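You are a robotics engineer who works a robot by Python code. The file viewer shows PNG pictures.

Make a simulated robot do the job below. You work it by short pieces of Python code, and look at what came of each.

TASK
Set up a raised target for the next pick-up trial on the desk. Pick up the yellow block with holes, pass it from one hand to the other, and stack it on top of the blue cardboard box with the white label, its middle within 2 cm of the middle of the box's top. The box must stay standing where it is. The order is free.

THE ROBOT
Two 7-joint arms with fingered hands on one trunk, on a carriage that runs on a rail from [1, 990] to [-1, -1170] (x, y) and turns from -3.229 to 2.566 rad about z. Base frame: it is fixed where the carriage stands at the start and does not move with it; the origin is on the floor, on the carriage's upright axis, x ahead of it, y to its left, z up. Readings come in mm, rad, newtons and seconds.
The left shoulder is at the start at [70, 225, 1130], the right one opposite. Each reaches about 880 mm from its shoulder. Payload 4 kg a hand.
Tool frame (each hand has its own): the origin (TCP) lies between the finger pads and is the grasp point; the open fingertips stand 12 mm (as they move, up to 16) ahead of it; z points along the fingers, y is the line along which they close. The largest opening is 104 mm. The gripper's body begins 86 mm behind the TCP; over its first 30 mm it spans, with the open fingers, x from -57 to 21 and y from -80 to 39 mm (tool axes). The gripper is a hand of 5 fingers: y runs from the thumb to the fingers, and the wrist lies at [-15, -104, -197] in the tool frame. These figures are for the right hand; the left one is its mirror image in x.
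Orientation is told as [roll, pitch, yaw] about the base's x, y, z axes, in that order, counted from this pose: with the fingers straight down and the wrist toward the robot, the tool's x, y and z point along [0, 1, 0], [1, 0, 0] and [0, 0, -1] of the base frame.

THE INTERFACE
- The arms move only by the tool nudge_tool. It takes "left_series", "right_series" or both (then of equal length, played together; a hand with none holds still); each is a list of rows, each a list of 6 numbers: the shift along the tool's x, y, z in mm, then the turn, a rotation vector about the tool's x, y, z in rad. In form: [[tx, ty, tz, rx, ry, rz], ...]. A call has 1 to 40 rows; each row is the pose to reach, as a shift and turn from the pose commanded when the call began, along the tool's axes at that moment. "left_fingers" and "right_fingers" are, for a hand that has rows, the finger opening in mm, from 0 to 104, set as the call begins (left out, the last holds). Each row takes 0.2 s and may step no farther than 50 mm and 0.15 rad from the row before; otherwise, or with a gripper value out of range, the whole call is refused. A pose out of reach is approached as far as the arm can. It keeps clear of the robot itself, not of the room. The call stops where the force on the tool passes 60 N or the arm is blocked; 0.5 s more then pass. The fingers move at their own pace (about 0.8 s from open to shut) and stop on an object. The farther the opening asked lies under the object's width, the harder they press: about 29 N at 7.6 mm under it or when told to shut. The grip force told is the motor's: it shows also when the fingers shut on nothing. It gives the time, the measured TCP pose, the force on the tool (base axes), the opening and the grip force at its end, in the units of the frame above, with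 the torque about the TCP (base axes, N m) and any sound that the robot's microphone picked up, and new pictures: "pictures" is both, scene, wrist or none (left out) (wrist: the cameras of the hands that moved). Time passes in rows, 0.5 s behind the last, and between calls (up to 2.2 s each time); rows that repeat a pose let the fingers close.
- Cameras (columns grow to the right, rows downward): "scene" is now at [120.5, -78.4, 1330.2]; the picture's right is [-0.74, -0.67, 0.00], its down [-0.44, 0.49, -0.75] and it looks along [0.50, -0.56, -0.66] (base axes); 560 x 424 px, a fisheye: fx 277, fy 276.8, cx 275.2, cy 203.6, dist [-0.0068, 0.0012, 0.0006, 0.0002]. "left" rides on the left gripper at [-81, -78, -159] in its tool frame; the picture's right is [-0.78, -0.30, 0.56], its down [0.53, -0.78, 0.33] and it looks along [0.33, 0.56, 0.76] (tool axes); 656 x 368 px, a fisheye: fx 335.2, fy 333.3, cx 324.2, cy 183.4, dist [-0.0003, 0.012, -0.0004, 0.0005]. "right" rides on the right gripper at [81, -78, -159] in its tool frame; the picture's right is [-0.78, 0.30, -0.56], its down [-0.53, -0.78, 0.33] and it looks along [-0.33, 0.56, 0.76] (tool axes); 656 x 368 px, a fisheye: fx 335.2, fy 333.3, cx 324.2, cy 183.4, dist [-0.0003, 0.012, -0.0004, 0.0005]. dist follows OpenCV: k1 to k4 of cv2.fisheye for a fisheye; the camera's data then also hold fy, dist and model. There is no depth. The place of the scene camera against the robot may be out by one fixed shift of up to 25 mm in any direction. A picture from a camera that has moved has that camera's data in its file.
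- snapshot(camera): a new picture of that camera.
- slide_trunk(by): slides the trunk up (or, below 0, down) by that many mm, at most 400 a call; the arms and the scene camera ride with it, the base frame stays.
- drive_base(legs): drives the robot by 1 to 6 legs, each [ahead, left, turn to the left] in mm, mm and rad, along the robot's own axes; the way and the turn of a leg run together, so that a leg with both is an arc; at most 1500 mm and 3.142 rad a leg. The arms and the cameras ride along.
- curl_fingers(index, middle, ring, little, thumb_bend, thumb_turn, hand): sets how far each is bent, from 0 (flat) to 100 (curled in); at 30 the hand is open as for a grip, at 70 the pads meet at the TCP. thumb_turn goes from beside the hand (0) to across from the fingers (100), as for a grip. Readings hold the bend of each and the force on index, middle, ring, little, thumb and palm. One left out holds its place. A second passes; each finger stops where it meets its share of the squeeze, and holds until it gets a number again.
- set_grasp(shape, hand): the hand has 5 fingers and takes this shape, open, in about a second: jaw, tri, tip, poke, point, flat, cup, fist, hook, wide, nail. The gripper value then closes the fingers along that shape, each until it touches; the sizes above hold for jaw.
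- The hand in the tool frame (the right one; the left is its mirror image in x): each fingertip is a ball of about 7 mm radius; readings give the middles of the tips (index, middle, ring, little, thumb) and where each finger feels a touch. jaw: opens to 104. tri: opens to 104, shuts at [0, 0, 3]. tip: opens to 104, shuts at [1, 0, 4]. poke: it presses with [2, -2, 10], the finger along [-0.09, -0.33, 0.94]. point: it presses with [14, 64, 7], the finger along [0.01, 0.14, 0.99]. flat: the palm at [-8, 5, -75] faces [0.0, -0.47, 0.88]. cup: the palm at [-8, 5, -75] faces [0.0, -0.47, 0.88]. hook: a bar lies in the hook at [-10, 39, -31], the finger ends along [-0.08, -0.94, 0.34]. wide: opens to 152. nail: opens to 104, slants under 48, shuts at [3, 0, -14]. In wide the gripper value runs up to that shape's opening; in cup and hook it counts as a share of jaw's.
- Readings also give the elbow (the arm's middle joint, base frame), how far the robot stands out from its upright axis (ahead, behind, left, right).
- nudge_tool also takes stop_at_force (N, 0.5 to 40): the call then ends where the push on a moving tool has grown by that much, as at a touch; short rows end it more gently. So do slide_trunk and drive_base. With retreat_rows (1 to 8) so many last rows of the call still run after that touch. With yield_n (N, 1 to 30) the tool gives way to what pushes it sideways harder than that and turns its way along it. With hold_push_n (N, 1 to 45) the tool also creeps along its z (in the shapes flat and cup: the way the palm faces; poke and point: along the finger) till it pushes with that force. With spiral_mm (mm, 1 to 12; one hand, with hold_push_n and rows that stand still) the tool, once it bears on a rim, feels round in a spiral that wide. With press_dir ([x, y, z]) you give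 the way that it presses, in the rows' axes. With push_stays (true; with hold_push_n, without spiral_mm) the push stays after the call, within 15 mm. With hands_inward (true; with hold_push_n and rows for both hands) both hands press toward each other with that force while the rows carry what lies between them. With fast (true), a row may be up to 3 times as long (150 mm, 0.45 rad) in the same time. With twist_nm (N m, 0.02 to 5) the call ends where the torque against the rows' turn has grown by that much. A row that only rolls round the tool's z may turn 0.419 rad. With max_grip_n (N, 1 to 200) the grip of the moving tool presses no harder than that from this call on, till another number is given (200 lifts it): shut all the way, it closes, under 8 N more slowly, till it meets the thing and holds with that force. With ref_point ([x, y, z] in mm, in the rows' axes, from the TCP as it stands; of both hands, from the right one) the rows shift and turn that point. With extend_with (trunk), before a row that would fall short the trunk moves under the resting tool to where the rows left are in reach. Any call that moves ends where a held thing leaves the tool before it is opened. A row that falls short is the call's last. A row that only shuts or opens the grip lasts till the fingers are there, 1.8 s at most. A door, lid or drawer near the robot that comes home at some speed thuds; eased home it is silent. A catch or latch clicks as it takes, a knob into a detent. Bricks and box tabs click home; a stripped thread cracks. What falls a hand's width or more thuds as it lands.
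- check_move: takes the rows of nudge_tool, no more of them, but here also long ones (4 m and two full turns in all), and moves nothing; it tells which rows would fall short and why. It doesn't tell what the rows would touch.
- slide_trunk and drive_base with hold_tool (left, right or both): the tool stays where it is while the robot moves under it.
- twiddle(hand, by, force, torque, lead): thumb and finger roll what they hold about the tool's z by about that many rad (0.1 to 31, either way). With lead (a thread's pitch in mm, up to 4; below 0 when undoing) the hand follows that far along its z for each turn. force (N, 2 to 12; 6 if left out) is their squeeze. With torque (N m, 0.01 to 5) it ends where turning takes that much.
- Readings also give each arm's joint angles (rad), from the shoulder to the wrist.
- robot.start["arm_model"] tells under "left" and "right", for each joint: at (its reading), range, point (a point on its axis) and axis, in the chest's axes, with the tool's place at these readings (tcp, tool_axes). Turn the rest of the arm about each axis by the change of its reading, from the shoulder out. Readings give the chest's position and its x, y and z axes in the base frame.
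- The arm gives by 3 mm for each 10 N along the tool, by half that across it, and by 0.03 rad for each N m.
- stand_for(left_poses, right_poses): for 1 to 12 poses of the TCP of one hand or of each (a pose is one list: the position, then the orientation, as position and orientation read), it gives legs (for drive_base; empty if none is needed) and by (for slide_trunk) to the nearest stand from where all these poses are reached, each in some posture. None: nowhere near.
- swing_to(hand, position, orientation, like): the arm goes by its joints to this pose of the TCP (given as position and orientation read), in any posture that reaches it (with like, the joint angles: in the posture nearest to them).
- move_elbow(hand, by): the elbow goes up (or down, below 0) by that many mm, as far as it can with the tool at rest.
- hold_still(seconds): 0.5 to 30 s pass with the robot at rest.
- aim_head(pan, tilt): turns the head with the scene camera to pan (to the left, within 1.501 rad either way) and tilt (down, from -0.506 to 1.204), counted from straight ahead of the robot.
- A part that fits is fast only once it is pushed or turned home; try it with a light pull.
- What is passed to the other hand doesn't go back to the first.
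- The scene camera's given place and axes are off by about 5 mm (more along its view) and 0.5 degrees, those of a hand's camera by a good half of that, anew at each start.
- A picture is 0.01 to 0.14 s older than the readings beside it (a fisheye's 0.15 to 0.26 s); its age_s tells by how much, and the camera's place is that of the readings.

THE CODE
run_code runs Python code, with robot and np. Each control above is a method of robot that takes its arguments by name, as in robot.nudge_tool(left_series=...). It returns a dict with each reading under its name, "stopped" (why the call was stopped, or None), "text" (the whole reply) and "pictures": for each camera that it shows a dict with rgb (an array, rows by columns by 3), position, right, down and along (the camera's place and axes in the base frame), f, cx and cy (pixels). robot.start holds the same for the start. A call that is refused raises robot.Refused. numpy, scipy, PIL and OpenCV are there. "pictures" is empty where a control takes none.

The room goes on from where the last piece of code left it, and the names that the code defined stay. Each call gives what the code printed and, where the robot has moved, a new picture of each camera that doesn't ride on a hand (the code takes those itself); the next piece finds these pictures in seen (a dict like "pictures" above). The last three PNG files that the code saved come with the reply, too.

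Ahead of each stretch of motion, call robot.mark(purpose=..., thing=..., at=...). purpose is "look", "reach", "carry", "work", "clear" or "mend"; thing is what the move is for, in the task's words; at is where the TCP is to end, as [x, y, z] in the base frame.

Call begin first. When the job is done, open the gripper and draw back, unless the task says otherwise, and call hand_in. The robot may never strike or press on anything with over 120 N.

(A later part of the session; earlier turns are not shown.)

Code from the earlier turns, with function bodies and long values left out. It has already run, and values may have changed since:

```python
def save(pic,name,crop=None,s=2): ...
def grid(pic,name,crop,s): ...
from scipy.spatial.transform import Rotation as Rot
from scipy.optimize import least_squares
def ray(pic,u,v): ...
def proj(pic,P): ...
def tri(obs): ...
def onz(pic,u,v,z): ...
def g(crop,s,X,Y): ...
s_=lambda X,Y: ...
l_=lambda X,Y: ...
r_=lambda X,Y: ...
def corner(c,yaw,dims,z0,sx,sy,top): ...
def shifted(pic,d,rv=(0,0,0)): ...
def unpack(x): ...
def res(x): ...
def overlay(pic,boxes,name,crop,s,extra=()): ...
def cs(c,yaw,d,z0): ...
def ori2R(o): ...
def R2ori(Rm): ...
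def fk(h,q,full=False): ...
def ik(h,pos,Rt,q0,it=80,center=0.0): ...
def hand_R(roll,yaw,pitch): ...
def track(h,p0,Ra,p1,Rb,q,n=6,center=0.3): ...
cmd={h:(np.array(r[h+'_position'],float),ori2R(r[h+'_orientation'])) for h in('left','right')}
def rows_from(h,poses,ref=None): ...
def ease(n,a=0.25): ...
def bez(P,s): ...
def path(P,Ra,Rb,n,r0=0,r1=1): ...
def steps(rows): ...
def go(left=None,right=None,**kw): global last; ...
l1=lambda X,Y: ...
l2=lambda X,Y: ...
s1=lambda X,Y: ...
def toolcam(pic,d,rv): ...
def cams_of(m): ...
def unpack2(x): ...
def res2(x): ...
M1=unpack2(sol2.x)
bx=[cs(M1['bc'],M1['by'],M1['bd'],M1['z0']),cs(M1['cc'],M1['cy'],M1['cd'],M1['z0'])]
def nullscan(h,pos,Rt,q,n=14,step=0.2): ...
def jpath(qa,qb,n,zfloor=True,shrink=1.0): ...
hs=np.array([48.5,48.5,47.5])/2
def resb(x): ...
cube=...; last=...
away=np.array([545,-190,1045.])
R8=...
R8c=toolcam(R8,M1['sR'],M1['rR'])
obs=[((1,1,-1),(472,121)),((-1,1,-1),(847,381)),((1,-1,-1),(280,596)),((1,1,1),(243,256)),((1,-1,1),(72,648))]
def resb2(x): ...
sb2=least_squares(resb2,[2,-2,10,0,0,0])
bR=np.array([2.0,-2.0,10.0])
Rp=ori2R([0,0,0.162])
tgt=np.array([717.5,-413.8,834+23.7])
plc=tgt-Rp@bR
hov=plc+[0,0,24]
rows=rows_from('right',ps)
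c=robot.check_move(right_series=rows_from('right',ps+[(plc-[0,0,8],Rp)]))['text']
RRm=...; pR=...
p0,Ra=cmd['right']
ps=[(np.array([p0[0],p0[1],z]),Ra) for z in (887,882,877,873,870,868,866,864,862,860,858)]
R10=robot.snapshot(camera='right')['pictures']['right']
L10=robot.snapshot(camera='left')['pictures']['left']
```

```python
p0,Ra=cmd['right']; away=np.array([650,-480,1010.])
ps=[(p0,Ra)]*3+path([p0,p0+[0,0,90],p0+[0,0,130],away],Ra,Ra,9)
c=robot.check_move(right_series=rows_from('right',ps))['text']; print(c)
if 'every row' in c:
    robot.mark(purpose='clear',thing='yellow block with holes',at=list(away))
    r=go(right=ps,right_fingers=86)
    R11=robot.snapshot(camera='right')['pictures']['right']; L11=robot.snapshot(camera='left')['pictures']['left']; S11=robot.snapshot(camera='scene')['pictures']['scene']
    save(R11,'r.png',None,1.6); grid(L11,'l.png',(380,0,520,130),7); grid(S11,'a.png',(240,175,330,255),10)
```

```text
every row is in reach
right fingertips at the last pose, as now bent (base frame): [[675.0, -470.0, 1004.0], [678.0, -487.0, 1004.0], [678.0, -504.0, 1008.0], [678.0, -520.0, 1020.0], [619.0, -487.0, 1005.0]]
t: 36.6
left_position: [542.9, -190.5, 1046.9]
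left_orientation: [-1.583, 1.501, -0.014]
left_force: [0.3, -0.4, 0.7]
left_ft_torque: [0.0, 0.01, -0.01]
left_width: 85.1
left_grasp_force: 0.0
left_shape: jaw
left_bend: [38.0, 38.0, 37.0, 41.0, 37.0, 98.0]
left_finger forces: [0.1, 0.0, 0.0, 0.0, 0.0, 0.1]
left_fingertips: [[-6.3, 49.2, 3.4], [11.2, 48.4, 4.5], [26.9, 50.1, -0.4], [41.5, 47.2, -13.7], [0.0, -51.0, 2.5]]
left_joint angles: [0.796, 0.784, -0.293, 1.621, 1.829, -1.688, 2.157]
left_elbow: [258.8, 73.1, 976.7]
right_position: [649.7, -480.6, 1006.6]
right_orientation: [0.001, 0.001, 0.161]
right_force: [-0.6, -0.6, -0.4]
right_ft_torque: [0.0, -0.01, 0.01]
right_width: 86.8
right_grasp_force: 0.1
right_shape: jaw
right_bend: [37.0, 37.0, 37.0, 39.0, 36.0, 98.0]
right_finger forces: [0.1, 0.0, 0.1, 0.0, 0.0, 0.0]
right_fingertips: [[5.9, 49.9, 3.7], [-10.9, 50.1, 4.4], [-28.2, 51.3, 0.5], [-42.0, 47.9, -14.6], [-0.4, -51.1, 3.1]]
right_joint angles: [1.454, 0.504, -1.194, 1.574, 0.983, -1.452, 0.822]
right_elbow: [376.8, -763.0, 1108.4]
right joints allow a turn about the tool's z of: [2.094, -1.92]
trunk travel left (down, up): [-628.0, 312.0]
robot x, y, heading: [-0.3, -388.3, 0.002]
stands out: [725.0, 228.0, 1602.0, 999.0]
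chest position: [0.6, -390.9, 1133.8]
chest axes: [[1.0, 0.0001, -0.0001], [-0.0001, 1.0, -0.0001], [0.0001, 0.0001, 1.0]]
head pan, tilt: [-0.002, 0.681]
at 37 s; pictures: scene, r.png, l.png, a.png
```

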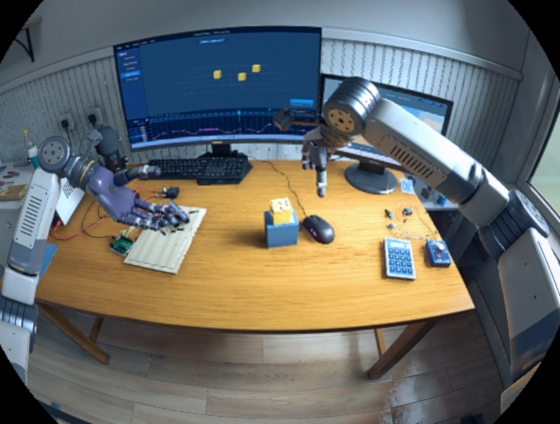

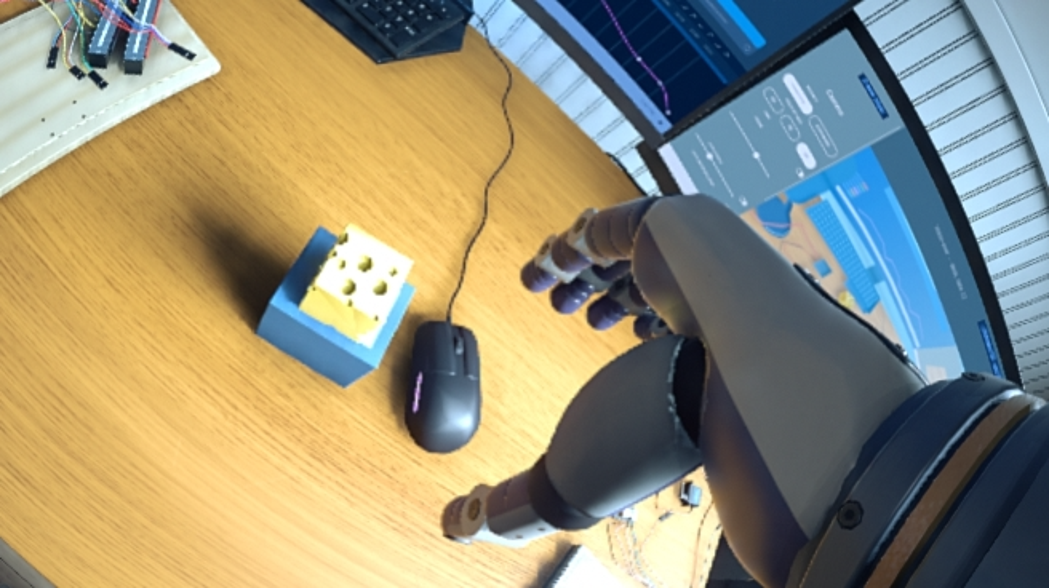

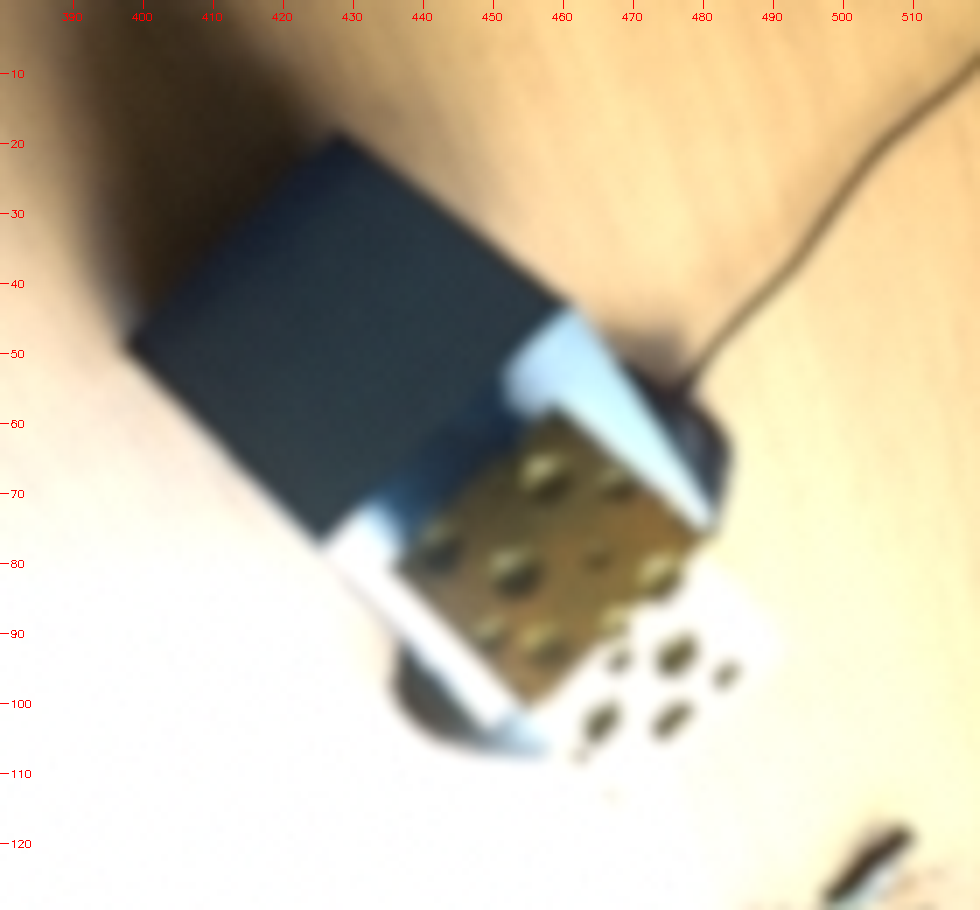

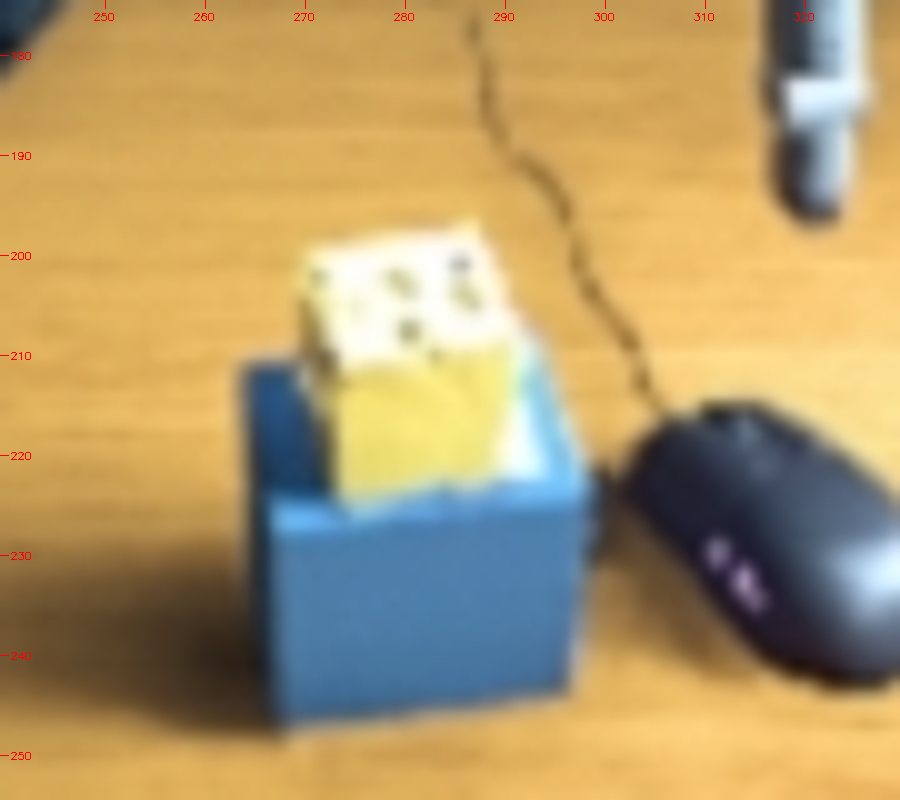

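```python
Rc=toolcam(R11,M1['sR'],M1['rR']); zt=831
b=[onz(Rc,x/1.6,y/1.6,zt) for x,y in((320,226),(270,304),(377,368),(416,289))]
k=[onz(Rc,x/1.6,y/1.6,zt+47.5) for x,y in((350,224),(314,284),(382,322),(414,263))]
print(np.mean(b,0),np.mean(k,0),np.linalg.norm((np.mean(b,0)-np.mean(k,0))[:2]),M1['bc'])
overlay(Rc,[bx[0],cube(np.r_[M1['bc'],zt+23.7],Rp)],'r.png',(140,120,290,260),6)
```

```text
[ 718.11 -414.9   831.  ] [ 715.44 -414.3   878.5 ] 2.734086092292037 [ 718.07 -414.01]
at 37 s; pictures: r.png
```

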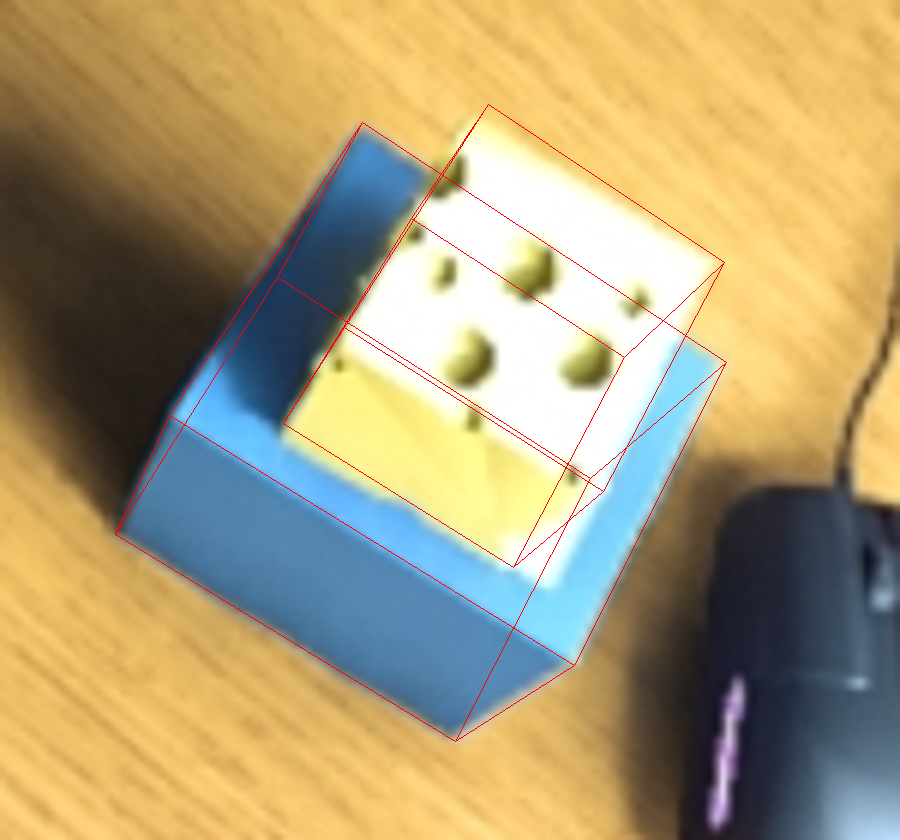

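Request:
hand_in()

```text
Handed in.
```

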